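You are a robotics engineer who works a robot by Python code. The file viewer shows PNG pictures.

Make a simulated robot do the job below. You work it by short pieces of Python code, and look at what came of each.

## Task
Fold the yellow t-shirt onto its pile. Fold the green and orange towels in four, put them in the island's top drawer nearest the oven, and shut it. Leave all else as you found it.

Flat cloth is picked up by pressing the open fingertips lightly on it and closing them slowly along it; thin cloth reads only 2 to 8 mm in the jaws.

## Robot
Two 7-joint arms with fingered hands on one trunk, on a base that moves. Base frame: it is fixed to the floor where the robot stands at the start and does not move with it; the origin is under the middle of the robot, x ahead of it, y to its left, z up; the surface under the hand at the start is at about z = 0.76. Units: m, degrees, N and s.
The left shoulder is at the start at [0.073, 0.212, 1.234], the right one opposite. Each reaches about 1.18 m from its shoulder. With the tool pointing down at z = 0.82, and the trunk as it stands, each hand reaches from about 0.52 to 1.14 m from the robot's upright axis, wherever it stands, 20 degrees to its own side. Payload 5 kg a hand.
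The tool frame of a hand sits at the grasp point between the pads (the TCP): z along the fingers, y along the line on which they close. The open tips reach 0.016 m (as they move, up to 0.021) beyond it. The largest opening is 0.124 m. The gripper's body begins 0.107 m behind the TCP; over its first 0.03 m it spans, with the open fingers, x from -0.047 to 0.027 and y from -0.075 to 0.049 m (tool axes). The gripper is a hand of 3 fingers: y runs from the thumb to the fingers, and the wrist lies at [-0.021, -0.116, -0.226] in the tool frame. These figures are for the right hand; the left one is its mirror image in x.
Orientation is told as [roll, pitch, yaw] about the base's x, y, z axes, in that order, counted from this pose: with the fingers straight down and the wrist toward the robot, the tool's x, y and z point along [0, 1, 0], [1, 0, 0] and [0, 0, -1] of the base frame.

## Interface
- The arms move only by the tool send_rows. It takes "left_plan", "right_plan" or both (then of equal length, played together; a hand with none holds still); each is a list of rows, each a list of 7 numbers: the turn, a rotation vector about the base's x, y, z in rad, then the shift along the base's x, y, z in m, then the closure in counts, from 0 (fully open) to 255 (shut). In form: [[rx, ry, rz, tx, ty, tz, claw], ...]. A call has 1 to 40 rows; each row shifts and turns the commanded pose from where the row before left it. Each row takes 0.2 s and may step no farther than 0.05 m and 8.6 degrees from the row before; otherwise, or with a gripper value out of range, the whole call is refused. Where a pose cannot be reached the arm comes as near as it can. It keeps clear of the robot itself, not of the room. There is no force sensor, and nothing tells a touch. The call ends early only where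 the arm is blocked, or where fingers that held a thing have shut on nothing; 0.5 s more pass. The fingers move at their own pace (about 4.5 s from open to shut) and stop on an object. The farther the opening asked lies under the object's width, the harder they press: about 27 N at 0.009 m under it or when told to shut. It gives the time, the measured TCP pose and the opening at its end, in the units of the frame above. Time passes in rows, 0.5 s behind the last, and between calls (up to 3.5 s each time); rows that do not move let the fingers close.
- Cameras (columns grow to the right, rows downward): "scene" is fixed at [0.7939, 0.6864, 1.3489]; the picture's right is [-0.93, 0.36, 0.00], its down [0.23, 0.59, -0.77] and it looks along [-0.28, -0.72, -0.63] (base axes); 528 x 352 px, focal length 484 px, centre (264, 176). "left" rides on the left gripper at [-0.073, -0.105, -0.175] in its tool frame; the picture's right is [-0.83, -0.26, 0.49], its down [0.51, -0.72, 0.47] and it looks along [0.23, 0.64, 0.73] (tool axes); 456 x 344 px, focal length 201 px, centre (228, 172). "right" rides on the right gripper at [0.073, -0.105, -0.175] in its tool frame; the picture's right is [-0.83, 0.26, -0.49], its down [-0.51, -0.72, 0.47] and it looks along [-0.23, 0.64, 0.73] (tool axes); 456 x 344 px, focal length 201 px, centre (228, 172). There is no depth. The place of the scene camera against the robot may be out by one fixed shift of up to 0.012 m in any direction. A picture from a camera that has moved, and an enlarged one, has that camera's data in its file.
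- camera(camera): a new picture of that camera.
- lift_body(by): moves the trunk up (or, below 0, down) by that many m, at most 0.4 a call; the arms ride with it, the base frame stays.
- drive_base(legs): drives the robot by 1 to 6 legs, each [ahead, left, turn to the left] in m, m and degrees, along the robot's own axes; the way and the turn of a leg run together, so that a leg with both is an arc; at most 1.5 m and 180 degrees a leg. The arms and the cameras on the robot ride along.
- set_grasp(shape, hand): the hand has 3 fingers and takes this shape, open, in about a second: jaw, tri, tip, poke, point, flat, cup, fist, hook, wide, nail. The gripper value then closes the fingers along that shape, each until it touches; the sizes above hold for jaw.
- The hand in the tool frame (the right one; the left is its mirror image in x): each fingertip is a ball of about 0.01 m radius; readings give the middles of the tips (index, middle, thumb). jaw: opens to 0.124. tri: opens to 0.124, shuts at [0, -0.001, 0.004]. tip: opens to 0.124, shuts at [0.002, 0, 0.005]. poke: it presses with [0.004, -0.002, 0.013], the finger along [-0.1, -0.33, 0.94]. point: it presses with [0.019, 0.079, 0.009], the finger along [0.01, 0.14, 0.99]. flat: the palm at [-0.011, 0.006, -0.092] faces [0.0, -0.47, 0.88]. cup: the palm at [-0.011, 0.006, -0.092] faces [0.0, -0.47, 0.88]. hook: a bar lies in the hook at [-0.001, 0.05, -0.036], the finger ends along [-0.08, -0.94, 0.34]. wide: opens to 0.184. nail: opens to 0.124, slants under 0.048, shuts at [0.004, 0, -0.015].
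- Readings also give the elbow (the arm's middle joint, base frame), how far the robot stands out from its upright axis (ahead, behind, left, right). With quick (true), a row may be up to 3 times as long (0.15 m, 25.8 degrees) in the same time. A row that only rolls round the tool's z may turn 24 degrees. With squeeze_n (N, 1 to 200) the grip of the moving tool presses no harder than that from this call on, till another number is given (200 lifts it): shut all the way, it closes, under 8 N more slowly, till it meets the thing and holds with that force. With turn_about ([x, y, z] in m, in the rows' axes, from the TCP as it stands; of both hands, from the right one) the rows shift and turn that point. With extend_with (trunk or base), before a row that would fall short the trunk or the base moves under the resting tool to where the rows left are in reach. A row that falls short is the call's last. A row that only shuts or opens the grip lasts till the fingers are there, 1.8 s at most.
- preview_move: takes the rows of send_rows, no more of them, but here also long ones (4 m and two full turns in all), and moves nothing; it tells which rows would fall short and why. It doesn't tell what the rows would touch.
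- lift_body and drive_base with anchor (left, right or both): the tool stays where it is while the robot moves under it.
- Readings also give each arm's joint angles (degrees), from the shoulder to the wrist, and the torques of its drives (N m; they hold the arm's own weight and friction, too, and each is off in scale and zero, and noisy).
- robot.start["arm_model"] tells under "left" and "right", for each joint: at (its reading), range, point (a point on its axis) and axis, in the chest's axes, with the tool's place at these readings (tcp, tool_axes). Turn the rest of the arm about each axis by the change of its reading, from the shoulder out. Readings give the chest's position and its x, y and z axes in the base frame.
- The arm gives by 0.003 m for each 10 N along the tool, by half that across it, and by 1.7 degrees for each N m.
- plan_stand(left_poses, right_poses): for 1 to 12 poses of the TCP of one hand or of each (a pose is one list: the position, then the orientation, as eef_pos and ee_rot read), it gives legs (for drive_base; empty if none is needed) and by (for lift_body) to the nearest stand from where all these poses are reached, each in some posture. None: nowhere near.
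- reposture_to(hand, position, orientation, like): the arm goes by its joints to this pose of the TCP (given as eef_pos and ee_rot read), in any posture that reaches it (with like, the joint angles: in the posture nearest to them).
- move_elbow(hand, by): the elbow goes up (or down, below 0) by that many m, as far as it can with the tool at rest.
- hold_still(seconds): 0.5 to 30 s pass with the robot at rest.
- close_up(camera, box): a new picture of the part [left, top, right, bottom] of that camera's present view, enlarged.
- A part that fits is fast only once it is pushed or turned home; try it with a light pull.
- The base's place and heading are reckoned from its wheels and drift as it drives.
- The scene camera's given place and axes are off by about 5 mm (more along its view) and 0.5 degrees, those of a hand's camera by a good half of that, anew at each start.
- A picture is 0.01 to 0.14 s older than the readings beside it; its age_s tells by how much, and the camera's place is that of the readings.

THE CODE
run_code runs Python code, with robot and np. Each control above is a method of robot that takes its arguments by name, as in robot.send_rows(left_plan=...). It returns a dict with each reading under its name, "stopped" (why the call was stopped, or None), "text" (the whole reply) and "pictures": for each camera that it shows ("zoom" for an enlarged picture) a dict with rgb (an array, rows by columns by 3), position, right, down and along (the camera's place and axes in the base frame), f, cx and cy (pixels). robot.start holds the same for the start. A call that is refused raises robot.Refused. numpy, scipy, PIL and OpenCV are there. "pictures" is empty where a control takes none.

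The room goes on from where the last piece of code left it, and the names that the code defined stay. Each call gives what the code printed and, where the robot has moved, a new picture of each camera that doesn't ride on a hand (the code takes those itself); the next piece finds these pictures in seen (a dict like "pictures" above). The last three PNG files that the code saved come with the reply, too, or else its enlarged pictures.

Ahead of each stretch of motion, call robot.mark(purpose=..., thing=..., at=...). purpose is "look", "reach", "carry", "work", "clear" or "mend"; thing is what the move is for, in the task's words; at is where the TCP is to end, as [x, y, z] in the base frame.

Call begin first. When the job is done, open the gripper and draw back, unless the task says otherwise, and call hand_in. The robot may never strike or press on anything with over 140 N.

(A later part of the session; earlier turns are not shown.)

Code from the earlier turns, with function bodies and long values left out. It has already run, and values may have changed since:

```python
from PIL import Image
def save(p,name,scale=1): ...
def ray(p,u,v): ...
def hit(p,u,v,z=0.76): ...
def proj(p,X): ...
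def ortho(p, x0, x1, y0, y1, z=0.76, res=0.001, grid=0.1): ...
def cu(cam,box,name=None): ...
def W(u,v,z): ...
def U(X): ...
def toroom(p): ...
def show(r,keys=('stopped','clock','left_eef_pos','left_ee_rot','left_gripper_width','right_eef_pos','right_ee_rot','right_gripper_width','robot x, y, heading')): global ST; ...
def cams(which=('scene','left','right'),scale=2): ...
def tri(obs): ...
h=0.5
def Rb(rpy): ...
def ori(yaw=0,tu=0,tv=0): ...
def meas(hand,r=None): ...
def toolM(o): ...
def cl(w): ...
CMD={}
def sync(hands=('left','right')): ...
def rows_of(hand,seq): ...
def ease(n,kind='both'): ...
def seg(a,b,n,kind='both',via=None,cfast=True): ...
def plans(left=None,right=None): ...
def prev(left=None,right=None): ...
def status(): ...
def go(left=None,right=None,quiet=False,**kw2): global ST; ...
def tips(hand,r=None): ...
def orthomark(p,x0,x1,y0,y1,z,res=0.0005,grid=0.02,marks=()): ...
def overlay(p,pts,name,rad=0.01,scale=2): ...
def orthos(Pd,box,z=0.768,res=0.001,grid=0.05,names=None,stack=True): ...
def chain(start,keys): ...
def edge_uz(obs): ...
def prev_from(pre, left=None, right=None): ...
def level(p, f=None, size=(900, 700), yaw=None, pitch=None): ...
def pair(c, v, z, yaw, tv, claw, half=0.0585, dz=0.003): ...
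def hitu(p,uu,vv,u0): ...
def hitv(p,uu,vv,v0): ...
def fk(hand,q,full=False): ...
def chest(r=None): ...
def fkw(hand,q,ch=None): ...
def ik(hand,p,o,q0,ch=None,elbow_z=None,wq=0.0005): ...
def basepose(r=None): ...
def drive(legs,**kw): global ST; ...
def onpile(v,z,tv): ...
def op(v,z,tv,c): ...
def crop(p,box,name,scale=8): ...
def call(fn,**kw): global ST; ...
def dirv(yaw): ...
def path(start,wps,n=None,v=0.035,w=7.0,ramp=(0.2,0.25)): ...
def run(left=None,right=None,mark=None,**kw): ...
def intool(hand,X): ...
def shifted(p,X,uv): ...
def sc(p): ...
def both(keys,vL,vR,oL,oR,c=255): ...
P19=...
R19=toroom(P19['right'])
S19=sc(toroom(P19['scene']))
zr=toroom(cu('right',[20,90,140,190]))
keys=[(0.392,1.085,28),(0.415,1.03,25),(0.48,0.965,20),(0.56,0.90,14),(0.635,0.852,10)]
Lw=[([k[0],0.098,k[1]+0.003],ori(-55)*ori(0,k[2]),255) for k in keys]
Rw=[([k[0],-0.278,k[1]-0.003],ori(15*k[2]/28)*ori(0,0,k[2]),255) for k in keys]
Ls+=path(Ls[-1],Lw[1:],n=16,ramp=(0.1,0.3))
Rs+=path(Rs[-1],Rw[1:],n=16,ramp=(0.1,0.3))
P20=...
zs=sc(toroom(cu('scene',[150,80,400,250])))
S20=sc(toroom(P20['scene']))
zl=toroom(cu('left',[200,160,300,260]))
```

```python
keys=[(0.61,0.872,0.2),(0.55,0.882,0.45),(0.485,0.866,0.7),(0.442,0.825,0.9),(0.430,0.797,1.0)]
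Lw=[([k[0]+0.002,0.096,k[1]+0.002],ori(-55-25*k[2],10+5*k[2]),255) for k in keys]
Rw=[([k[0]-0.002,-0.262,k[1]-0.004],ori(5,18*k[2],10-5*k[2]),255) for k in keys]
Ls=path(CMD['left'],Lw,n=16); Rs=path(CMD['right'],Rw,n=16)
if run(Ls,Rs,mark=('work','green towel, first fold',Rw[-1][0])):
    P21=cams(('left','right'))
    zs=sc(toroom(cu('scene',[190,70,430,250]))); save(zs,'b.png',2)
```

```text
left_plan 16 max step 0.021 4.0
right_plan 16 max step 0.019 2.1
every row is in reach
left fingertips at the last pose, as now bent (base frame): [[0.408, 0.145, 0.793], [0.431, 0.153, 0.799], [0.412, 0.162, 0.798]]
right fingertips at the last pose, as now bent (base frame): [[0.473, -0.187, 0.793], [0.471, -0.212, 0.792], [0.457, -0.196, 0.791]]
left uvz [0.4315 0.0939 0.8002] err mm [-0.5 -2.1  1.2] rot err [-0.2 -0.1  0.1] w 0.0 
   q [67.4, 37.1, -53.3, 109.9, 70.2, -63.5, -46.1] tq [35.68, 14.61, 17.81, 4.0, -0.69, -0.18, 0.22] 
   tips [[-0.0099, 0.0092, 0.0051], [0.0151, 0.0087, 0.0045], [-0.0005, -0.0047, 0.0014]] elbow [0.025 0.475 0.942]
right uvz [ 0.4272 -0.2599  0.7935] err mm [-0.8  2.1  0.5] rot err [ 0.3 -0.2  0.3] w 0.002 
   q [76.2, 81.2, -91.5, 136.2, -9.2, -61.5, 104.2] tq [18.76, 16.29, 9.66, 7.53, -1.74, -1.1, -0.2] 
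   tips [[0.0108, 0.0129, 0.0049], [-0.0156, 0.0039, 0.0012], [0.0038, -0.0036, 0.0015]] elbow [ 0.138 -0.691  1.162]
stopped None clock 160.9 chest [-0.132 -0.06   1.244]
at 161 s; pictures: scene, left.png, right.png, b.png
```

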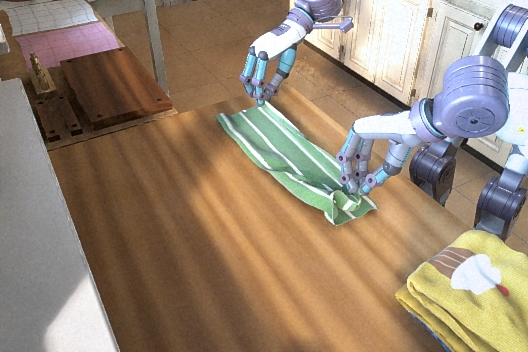

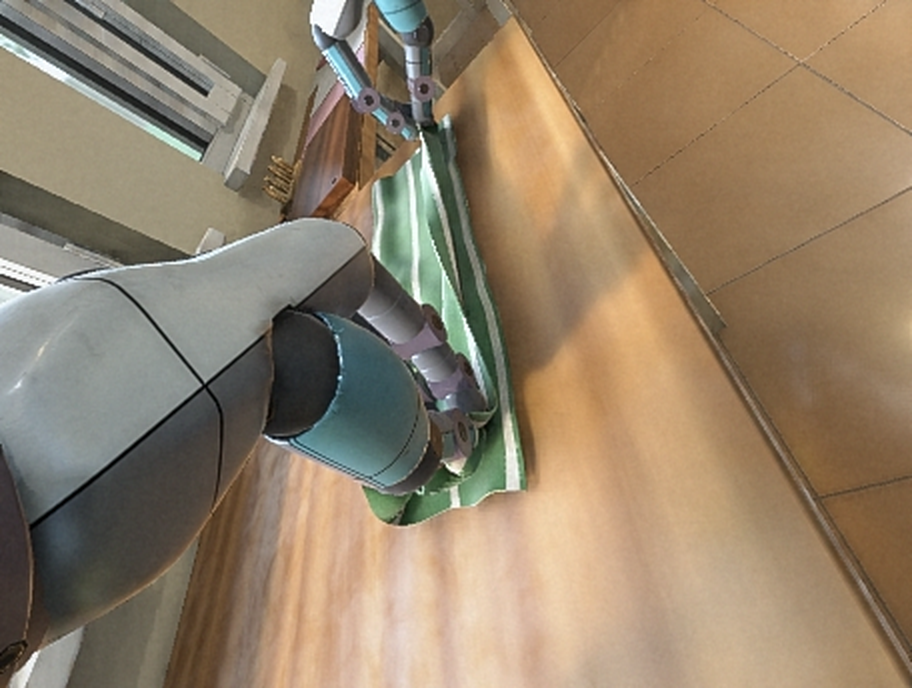

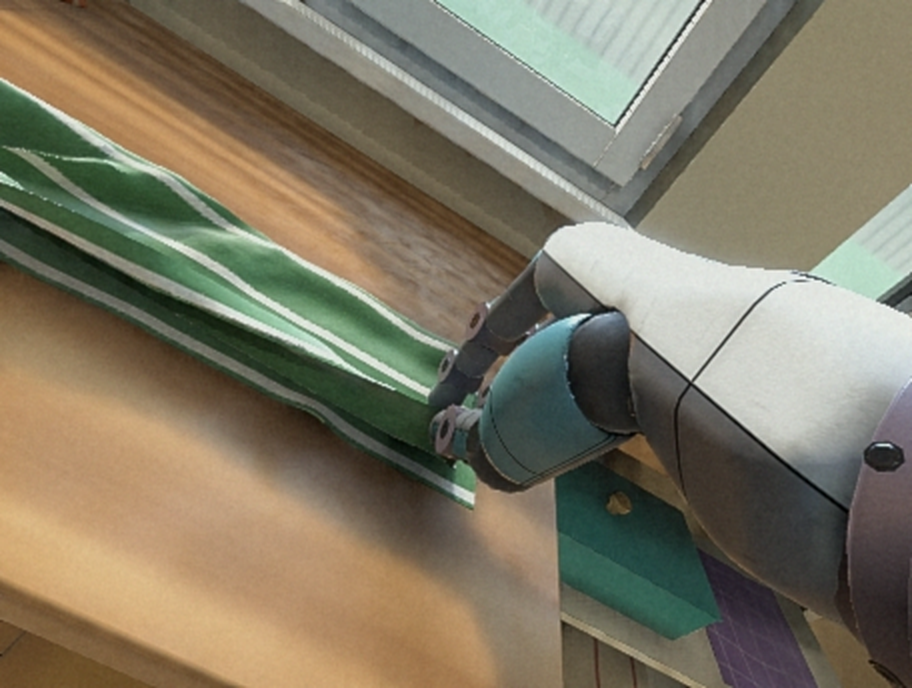

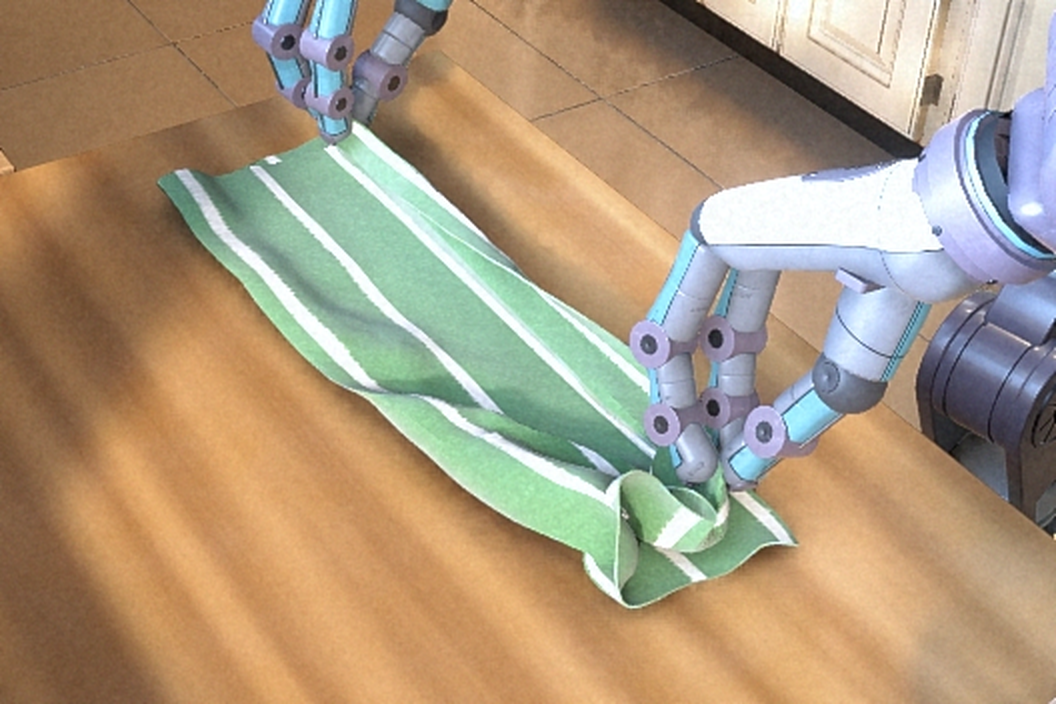

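```python
z=cu('scene',[305,170,395,232]); save(z,'a.png',2)
z=cu('left',[170,130,290,275]); save(z,'b.png',2)
Image.fromarray(ortho(zs,0.34,0.62,-0.36,0.2,z=0.765,res=0.0006,grid=0.02)).save('c.png')
```

```text
at 161 s; pictures: a.png, b.png, c.png
```

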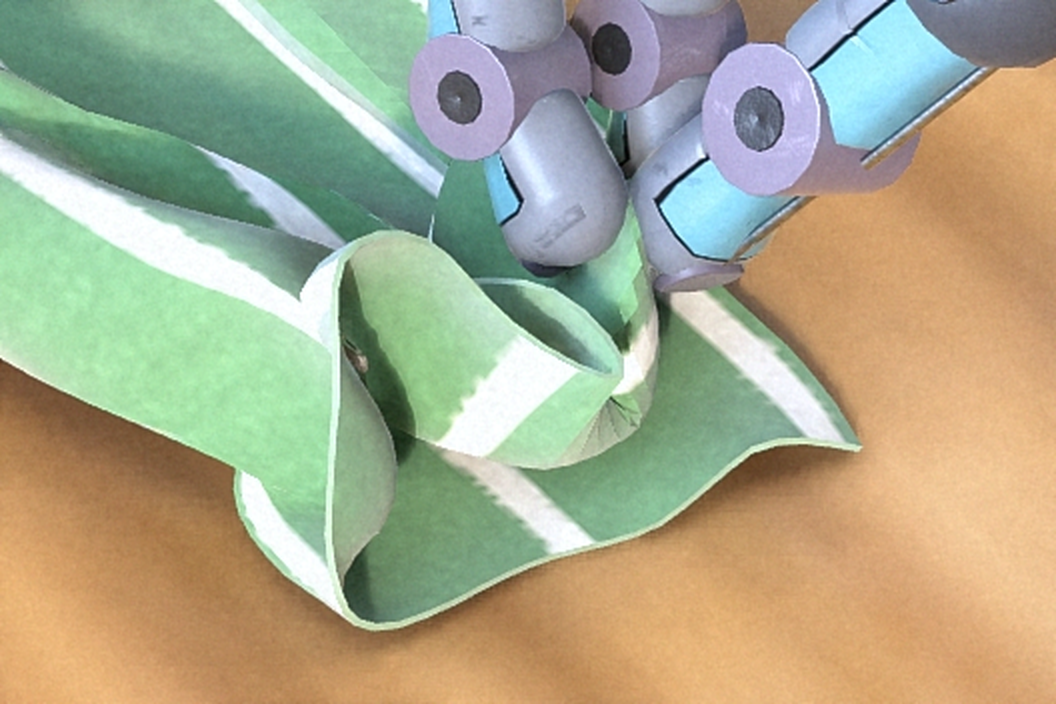

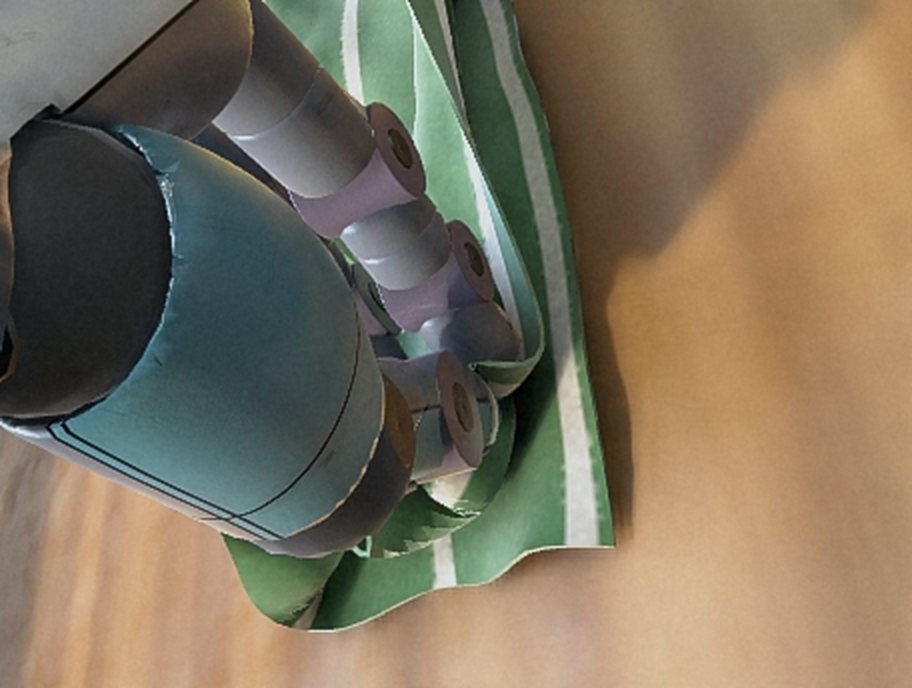

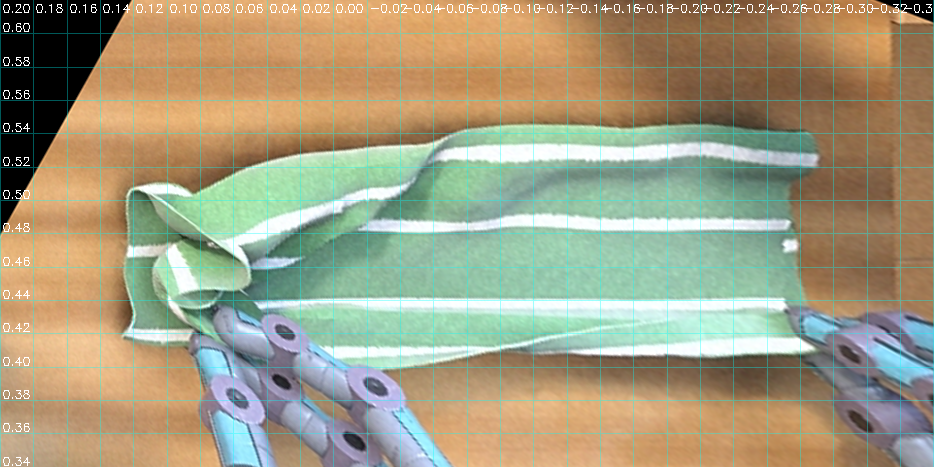

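```python
c3=cl(0.03)
pL,oL,_=CMD['left']; pR,oR,_=CMD['right']
Ls=chain(CMD['left'],[([0.428,0.094,0.795],ori(-82,15),255,2),([0.426,0.110,0.794],ori(-84,12),c3,6),([0.420,0.160,0.794],ori(-86,8),c3,5),([0.43,0.17,0.88],ori(-88,0),c3,7,'out',[0.416,0.185,0.81])])
Rs=chain(CMD['right'],[([0.424,-0.261,0.787],ori(5,16,4),255,2),([0.410,-0.262,0.786],ori(5,8,2),c3,6),([0.378,-0.263,0.786],ori(8,2,0),c3,5),([0.43,-0.20,0.88],ori(40,0),c3,7,'out',[0.365,-0.262,0.83])])
if run(Ls,Rs,mark=('clear','green towel, first fold',[0.43,0.17,0.88])):
    P22=cams(('left','right'))
    zs=sc(toroom(cu('scene',[190,70,430,250]))); save(zs,'b.png',2)
```

```text
left_plan 20 max step 0.016 1.8
right_plan 20 max step 0.022 7.0
every row is in reach
left fingertips at the last pose, as now bent (base frame): [[0.393, 0.219, 0.876], [0.417, 0.224, 0.876], [0.4, 0.234, 0.88]]
right fingertips at the last pose, as now bent (base frame): [[0.454, -0.12, 0.875], [0.468, -0.144, 0.879], [0.448, -0.137, 0.879]]
left uvz [0.4303 0.1698 0.8806] err mm [ 0.3 -0.2  0.6] rot err [ 0.1 -0.3  0.2] w 0.0325 
   q [78.6, 38.2, -51.5, 100.6, 91.3, -82.8, -52.4] tq [39.83, 10.5, 18.28, 4.32, 0.94, 0.57, 0.34] 
   tips [[-0.0092, 0.0251, 0.0046], [0.0153, 0.0241, 0.0052], [0.0003, -0.0255, 0.003]] elbow [0.069 0.495 1.004]
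right uvz [ 0.4293 -0.2006  0.8801] err mm [-0.7 -0.6  0.1] rot err [ 0.  -0.4 -0.1] w 0.033 
   q [94.6, 80.3, -85.0, 133.0, 51.9, -48.5, 39.4] tq [25.06, 7.38, 12.58, 6.05, -0.57, 0.96, 0.0] 
   tips [[0.0076, 0.0241, 0.0055], [-0.0157, 0.0248, 0.0041], [-0.0002, -0.0266, 0.0025]] elbow [ 0.163 -0.683  1.192]
stopped None clock 165.4 chest [-0.132 -0.06   1.244]
at 165 s; pictures: scene, left.png, right.png, b.png
```

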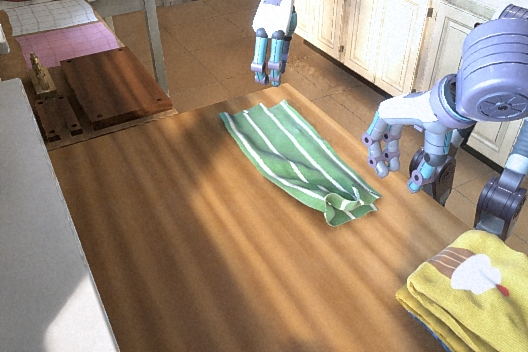

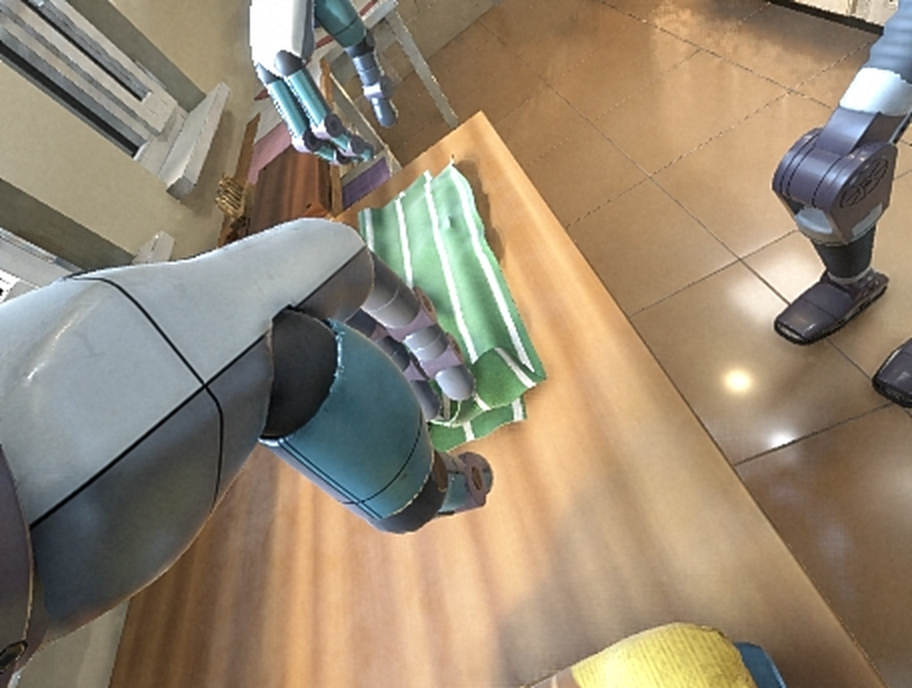

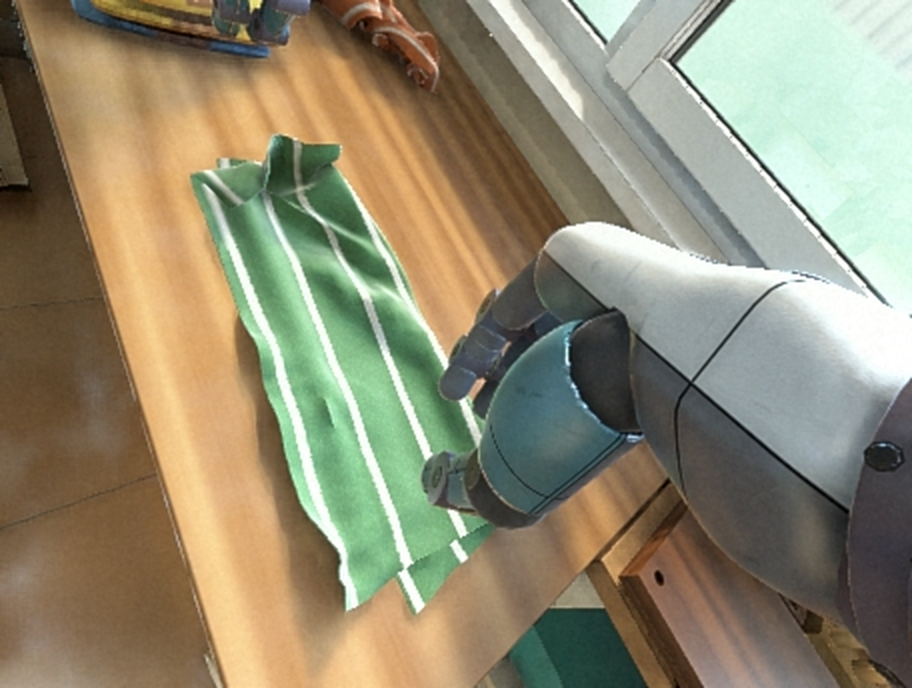

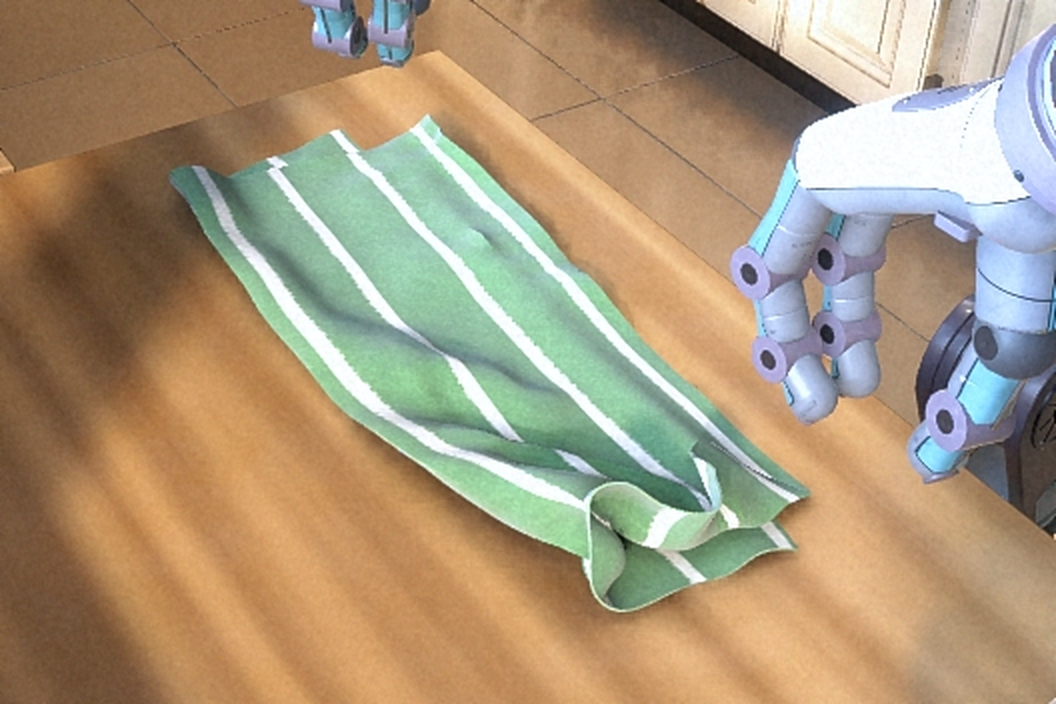

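```python
R22=toroom(P22['right']); L22=toroom(P22['left'])
zr=toroom(cu('right',[85,55,185,130])); save(zr,'a.png',2)
z2=sc(toroom(cu('scene',[310,175,400,235]))); save(z2,'b.png',2)
a=ortho(zs,0.33,0.60,-0.34,0.18,z=0.763,res=0.00055,grid=0.02); b=ortho(R22,0.33,0.60,-0.34,0.18,z=0.761,res=0.00055,grid=0.02)
Image.fromarray(np.vstack([a,b])).save('c.png')
```

```text
at 165 s; pictures: a.png, b.png, c.png
```

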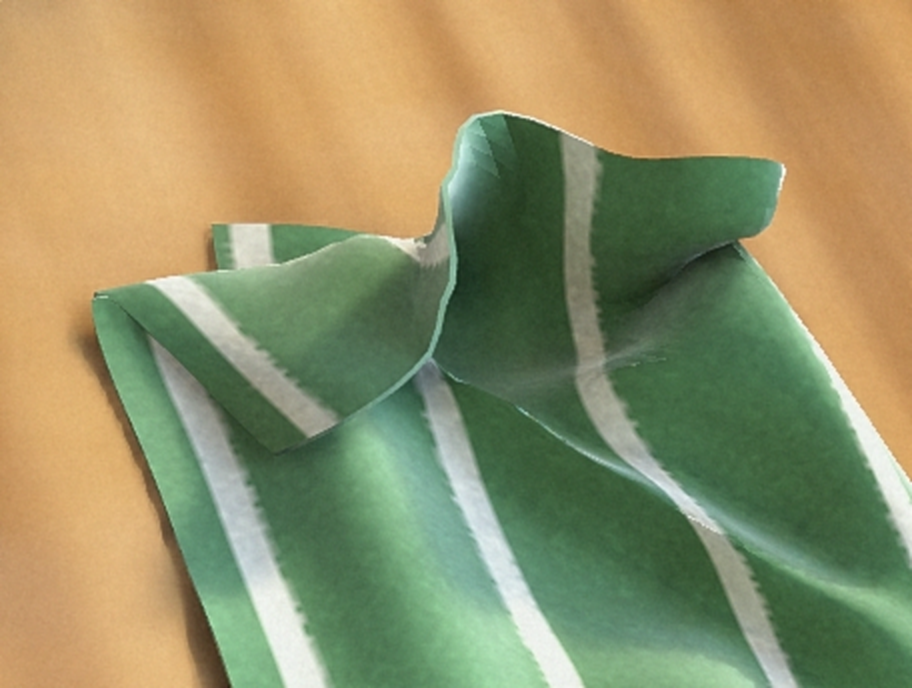

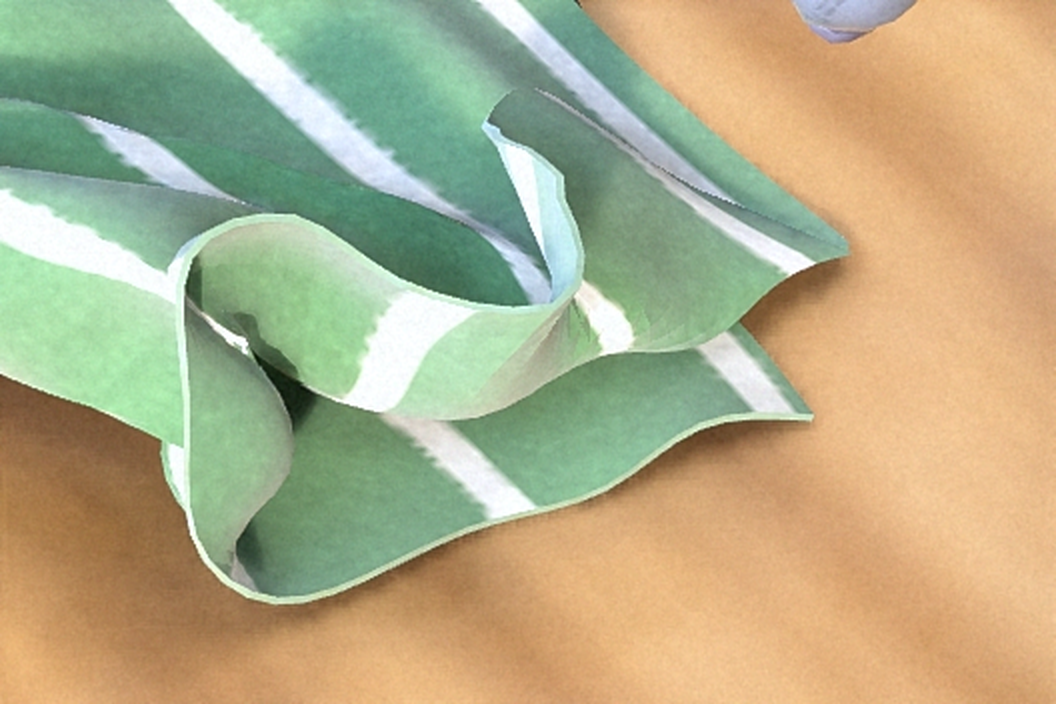

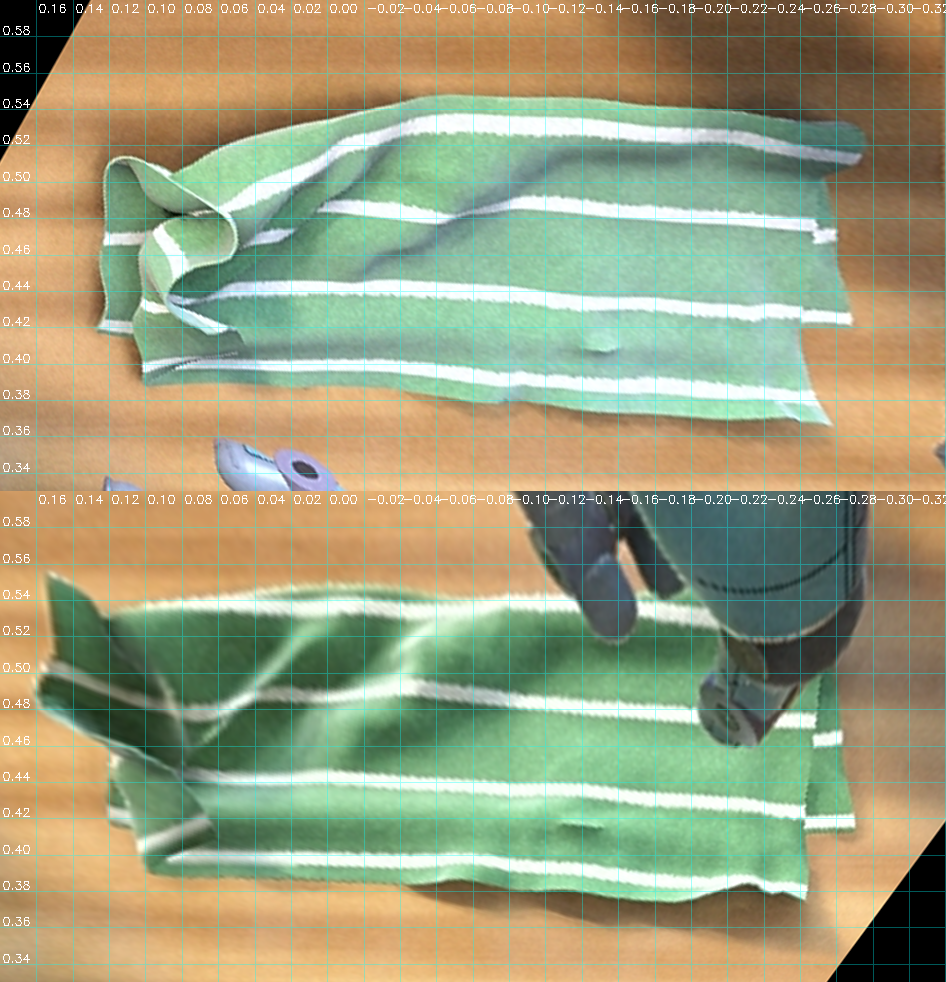

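```python
c33=cl(0.033)
Rg=(np.array([0.391,-0.240,0.771]),ori(3),c33)
Lg=(np.array([0.447,0.028,0.787]),ori(-10),c33)
Rs=path(CMD['right'],[([0.393,-0.238,0.82],ori(8),c33),Rg],n=13)
Ls=path(CMD['left'],[([0.445,0.06,0.87],ori(-35),c33),([0.447,0.028,0.825],ori(-12),c33),Lg],n=15)
if run(Ls,Rs,mark=('mend','green towel, square the first fold',Rg[0])):
    zr=toroom(cu('right',[150,130,330,290])); save(zr,'b.png',2)
    z2=sc(toroom(cu('scene',[290,150,410,235]))); save(z2,'a.png',2)
```

```text
left_plan 15 max step 0.019 6.8
right_plan 15 max step 0.018 3.9
every row is in reach
left fingertips at the last pose, as now bent (base frame): [[0.463, 0.082, 0.783], [0.463, 0.106, 0.783], [0.412, 0.093, 0.784]]
right fingertips at the last pose, as now bent (base frame): [[0.444, -0.169, 0.766], [0.449, -0.193, 0.767], [0.395, -0.187, 0.768]]
left uvz [0.4466 0.0275 0.7872] err mm [-0.4 -0.5  0.2] rot err [ 0.1  0.1 -0. ] w 0.0343 
   q [65.4, 25.5, -58.9, 114.5, 22.8, -81.1, 41.4] tq [33.82, 4.88, 15.24, 7.96, -0.85, 0.95, 0.33] 
   tips [[-0.0086, 0.0257, 0.0047], [0.0147, 0.0264, 0.0051], [0.0003, -0.0265, 0.0033]] elbow [0.063 0.395 0.895]
right uvz [ 0.3912 -0.2396  0.7742] err mm [0.2 0.4 3.2] rot err [ 0.1 -0.7  0.1] w 0.0316 
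   q [81.0, 76.5, -89.8, 136.3, 17.7, -68.3, 90.5] tq [18.79, 10.14, 6.64, 9.45, 0.11, 0.13, -0.25] 
   tips [[0.0082, 0.024, 0.0044], [-0.0167, 0.0242, 0.0037], [0.0009, -0.0218, 0.0018]] elbow [ 0.171 -0.672  1.148]
stopped None clock 169.1 chest [-0.133 -0.06   1.244]
at 169 s; pictures: scene, b.png, a.png
```

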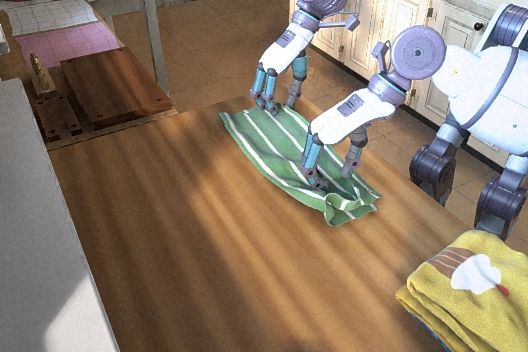

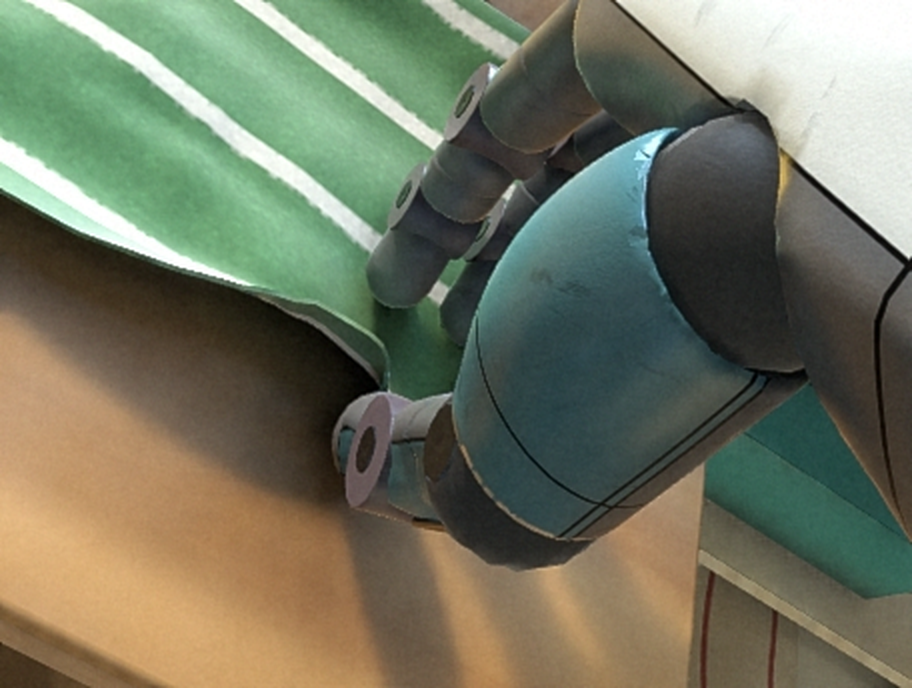

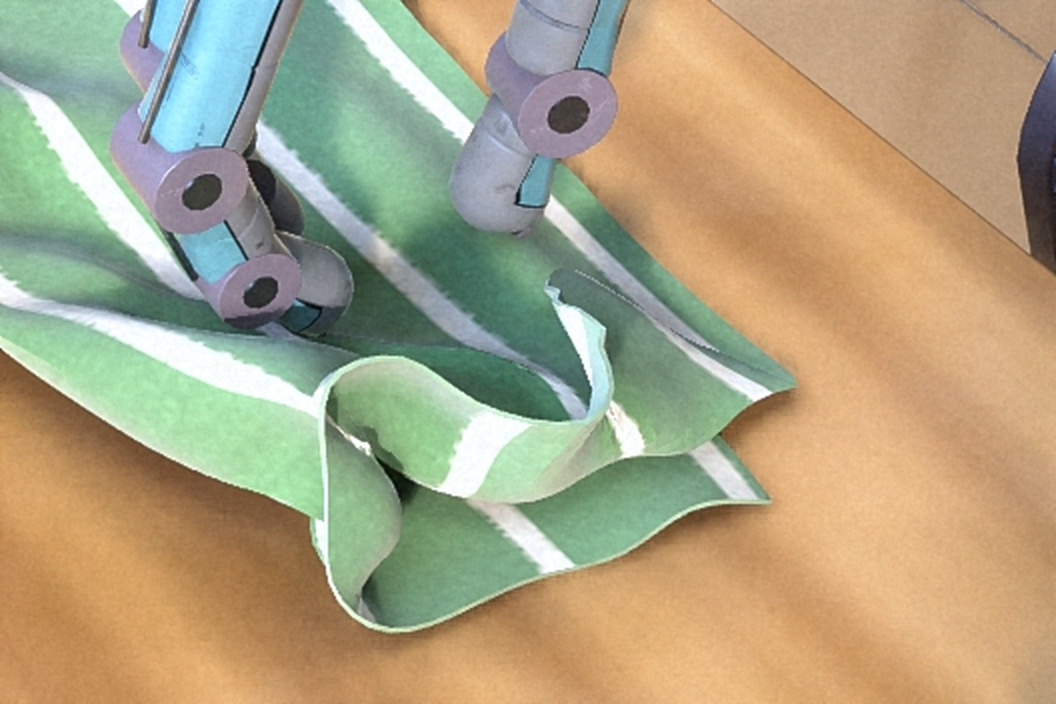

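```python
Rc=(Rg[0]+0.016*dirv(3)+[0,0,0.0005],ori(3),255)
Rs=seg(Rg,Rc,7,'lin',cfast=False)+[Rc]
Ls=path(CMD['left'],[([0.447,0.045,0.784],ori(-8),c33),([0.445,0.11,0.785],ori(-3),c33),([0.440,0.17,0.788],ori(0),c33),([0.425,0.185,0.82],ori(0),c33),([0.41,0.165,0.85],ori(0),c33)],v=0.016)
if run(Ls,Rs,mark=('mend','green towel, flatten the folded-back end',[0.41,0.165,0.85])):
    zr=toroom(cu('right',[150,130,330,290])); save(zr,'b.png',2)
    z2=sc(toroom(cu('scene',[290,150,420,250]))); save(z2,'a.png',2)
    P23=cams(('left',))
```

```text
left_plan 17 max step 0.016 1.2
right_plan 17 max step 0.002 0.0
every row is in reach
left fingertips at the last pose, as now bent (base frame): [[0.409, 0.217, 0.846], [0.405, 0.241, 0.846], [0.355, 0.218, 0.848]]
right fingertips at the last pose, as now bent (base frame): [[0.457, -0.167, 0.767], [0.463, -0.19, 0.767], [0.413, -0.184, 0.768]]
left uvz [0.4095 0.1642 0.851 ] err mm [-0.5 -0.8  1. ] rot err [ 0.  -0.1  0. ] w 0.0343 
   q [64.1, 39.4, -49.4, 124.8, 29.6, -85.3, 45.6] tq [32.28, 11.67, 15.8, 5.73, -0.98, 0.75, 0.39] 
   tips [[-0.0086, 0.0257, 0.0047], [0.0147, 0.0264, 0.0051], [0.0003, -0.0265, 0.0033]] elbow [-0.002  0.486  0.938]
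right uvz [ 0.4064 -0.2406  0.774 ] err mm [-0.6 -1.4  2.5] rot err [ 0.  -0.3  0. ] w 0.0017 
   q [81.6, 75.9, -88.9, 134.4, 19.9, -67.4, 88.9] tq [21.67, 8.83, 9.56, 9.91, -0.55, 0.42, 0.03] 
   tips [[0.0086, 0.0076, 0.0041], [-0.0148, 0.0058, 0.0023], [-0.0002, -0.0029, -0.0008]] elbow [ 0.175 -0.669  1.147]
stopped None clock 173.1 chest [-0.133 -0.06   1.244]
at 173 s; pictures: scene, b.png, a.png, left.png
```

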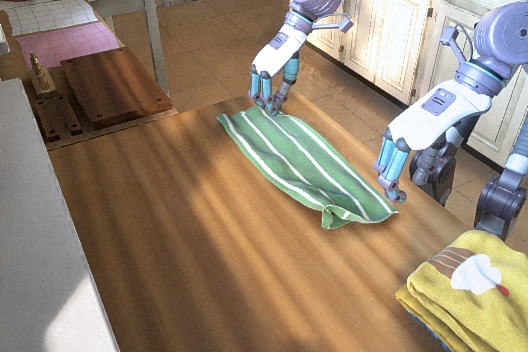

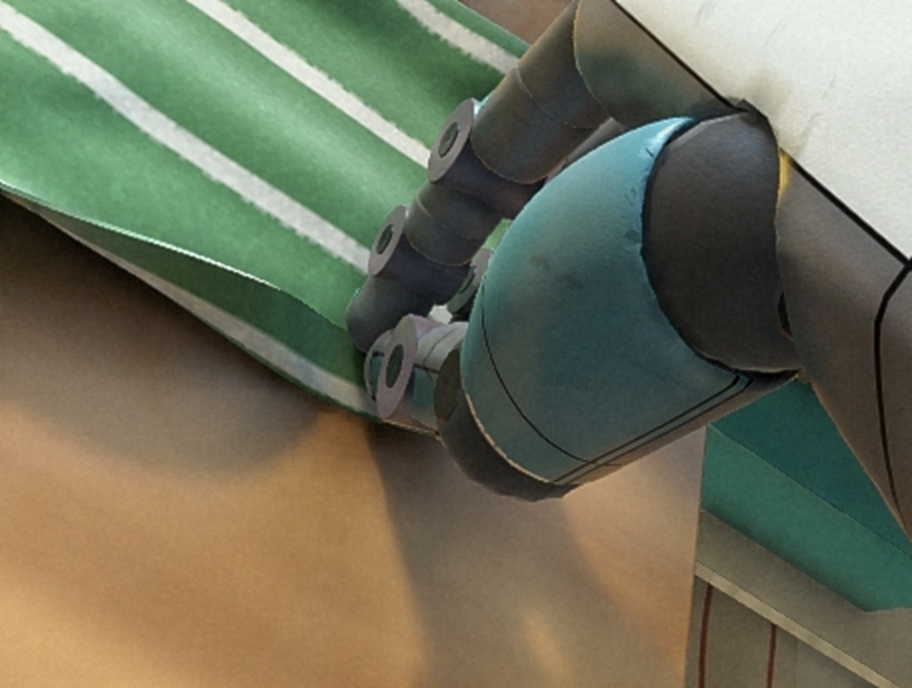

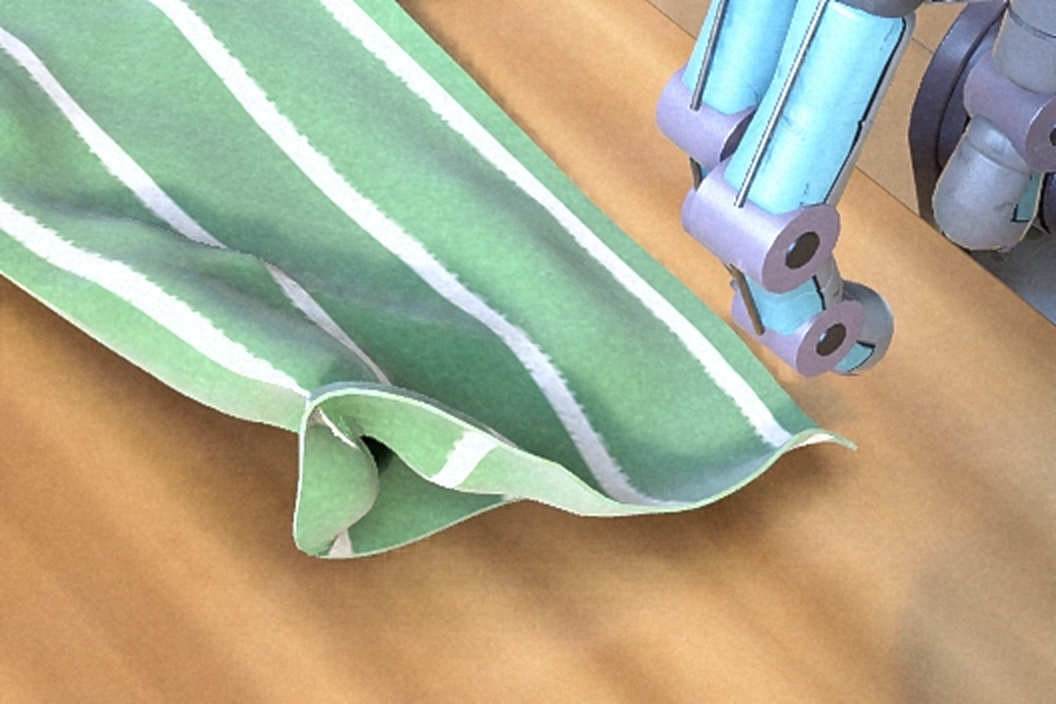

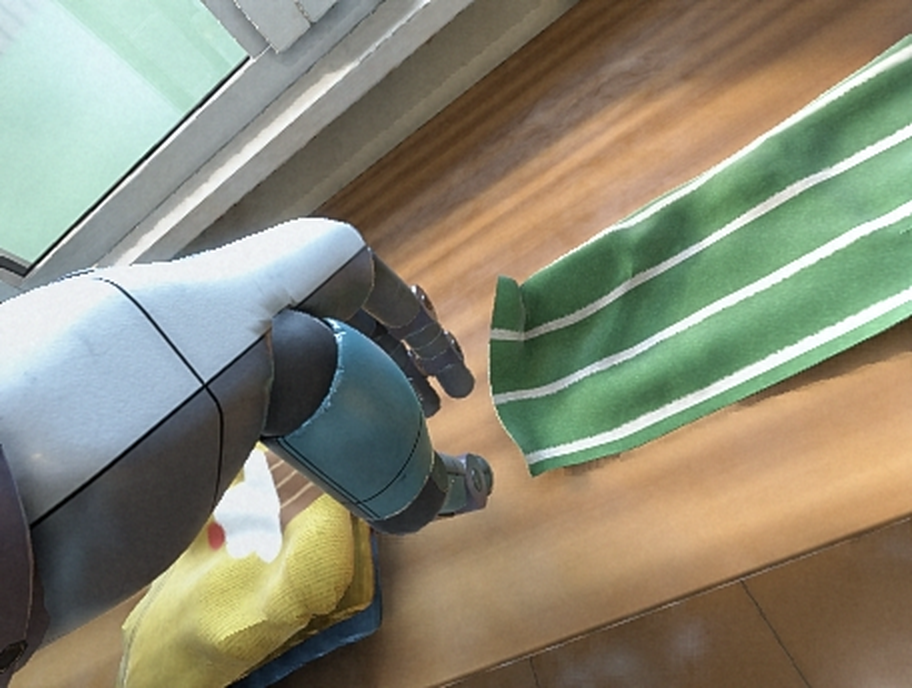

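```python
L23=toroom(P23['left'])
A,e=tri([(L23,533*h,476*h),(z2,856*h,448*h)]); print(A.round(3),e, hit(L23,533*h,476*h,0.772).round(3),hit(L23,912*h,320*h,0.767).round(3))
Image.fromarray(ortho(L23,0.34,0.58,-0.06,0.22,z=0.770,res=0.0004,grid=0.02)).save('a.png')
```

```text
[0.396 0.156 0.77 ] [[-0.7, 1.5], [-4.3, -1.2]] [0.397 0.154 0.772] [ 0.385 -0.06   0.767]
at 173 s; pictures: a.png
```

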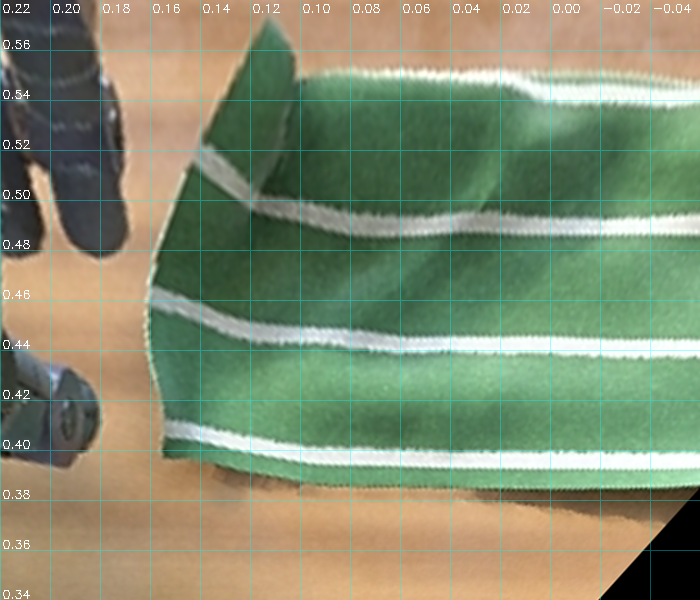

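```python
Lg=(np.array([0.403,0.131,0.7785]),ori(0),c33)
go(path(CMD['left'],[([0.403,0.132,0.81],ori(0),c33),Lg],v=0.02))
err=meas('left')[0][2]-Lg[0][2]; print(err)
zl=toroom(cu('left',[170,160,330,290])); save(zl,'b.png',2)
if err>0.0012:
    Lc=(Lg[0]+0.016*dirv(0),ori(0),255)
    go(seg(Lg,Lc,7,'lin',cfast=False)+[Lc,Lc])
    zl=toroom(cu('left',[170,160,330,290])); save(zl,'c.png',2)
```

```text
left uvz [0.403  0.1305 0.78  ] err mm [-0.  -0.5  1.5] rot err [ 0.  -0.1  0. ] w 0.0345 
   q [59.6, 36.6, -54.0, 121.8, 21.5, -81.0, 47.6] tq [29.01, 10.44, 14.24, 6.87, -0.79, 0.71, 0.41] 
   tips [[-0.0086, 0.0257, 0.0047], [0.0147, 0.0264, 0.0051], [0.0003, -0.0265, 0.0033]] elbow [-0.013  0.461  0.906]
right uvz [ 0.4063 -0.2405  0.7741] err mm [-0.6 -1.3  2.6] rot err [ 0.  -0.3  0. ] w 0.0015 
   q [81.6, 75.9, -88.9, 134.4, 19.9, -67.4, 88.9] tq [21.7, 9.83, 9.24, 9.63, -0.76, 0.49, 0.09] 
   tips [[0.0086, 0.0076, 0.0041], [-0.0148, 0.0058, 0.0023], [-0.0002, -0.0029, -0.0008]] elbow [ 0.175 -0.669  1.147]
stopped None clock 174.7 chest [-0.133 -0.06   1.244]
0.0015000000000000568
left uvz [0.4187 0.1301 0.7799] err mm [-0.3 -0.9  1.4] rot err [0. 0. 0.] w 0.0 
   q [60.5, 35.4, -53.8, 119.6, 22.1, -80.6, 46.7] tq [29.71, 10.27, 14.32, 6.42, -0.71, 0.41, 0.33] 
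   tips [[-0.0094, 0.0032, 0.0048], [0.0159, 0.0007, 0.0048], [0.0016, -0.0082, 0.0044]] elbow [-0.003  0.455  0.905]
right uvz [ 0.4064 -0.2404  0.774 ] err mm [-0.6 -1.2  2.5] rot err [ 0.  -0.3  0. ] w 0.0015 
   q [81.6, 75.9, -88.9, 134.4, 19.8, -67.4, 88.9] tq [22.63, 10.61, 9.72, 9.82, -0.49, 0.33, -0.12] 
   tips [[0.0086, 0.0076, 0.0041], [-0.0148, 0.0058, 0.0023], [-0.0002, -0.0029, -0.0008]] elbow [ 0.175 -0.669  1.147]
stopped None clock 176.9 chest [-0.133 -0.06   1.244]
at 177 s; pictures: scene, b.png, c.png
```

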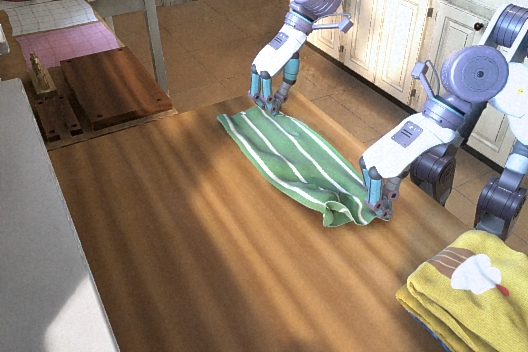

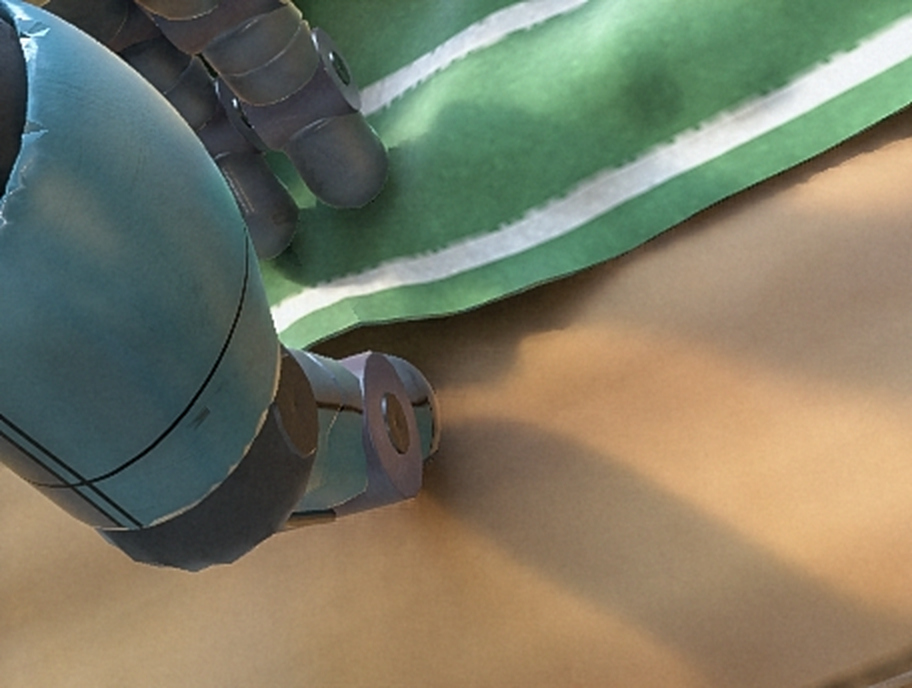

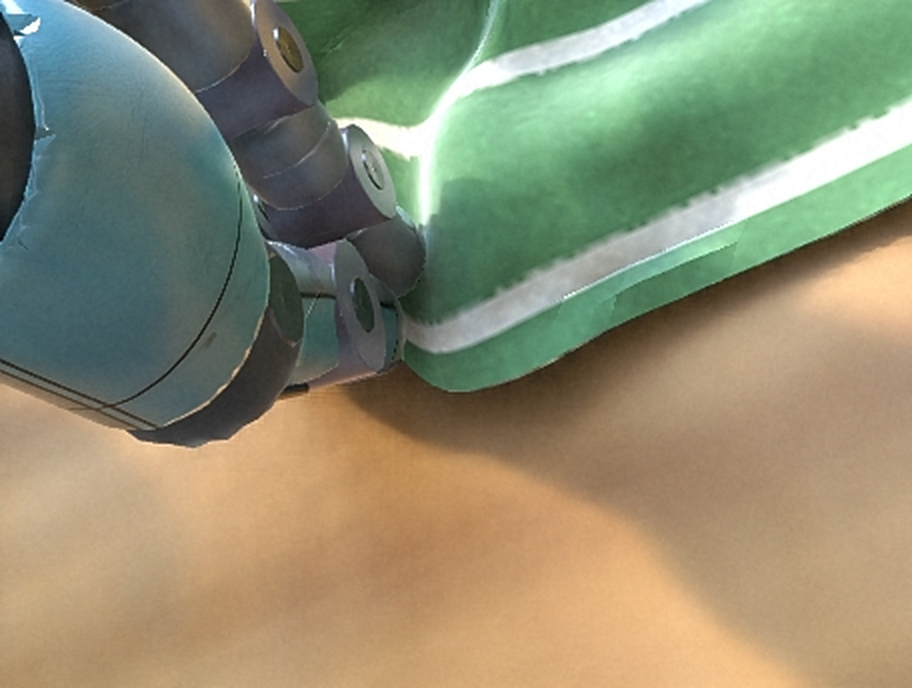

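```python
z2=sc(toroom(cu('scene',[345,180,425,235]))); save(z2,'a.png',2)
zl=toroom(cu('left',[205,190,265,245])); save(zl,'c.png',2)
zr=toroom(cu('right',[190,185,250,240])); save(zr,'b.png',2)
```

```text
at 177 s; pictures: a.png, c.png, b.png
```

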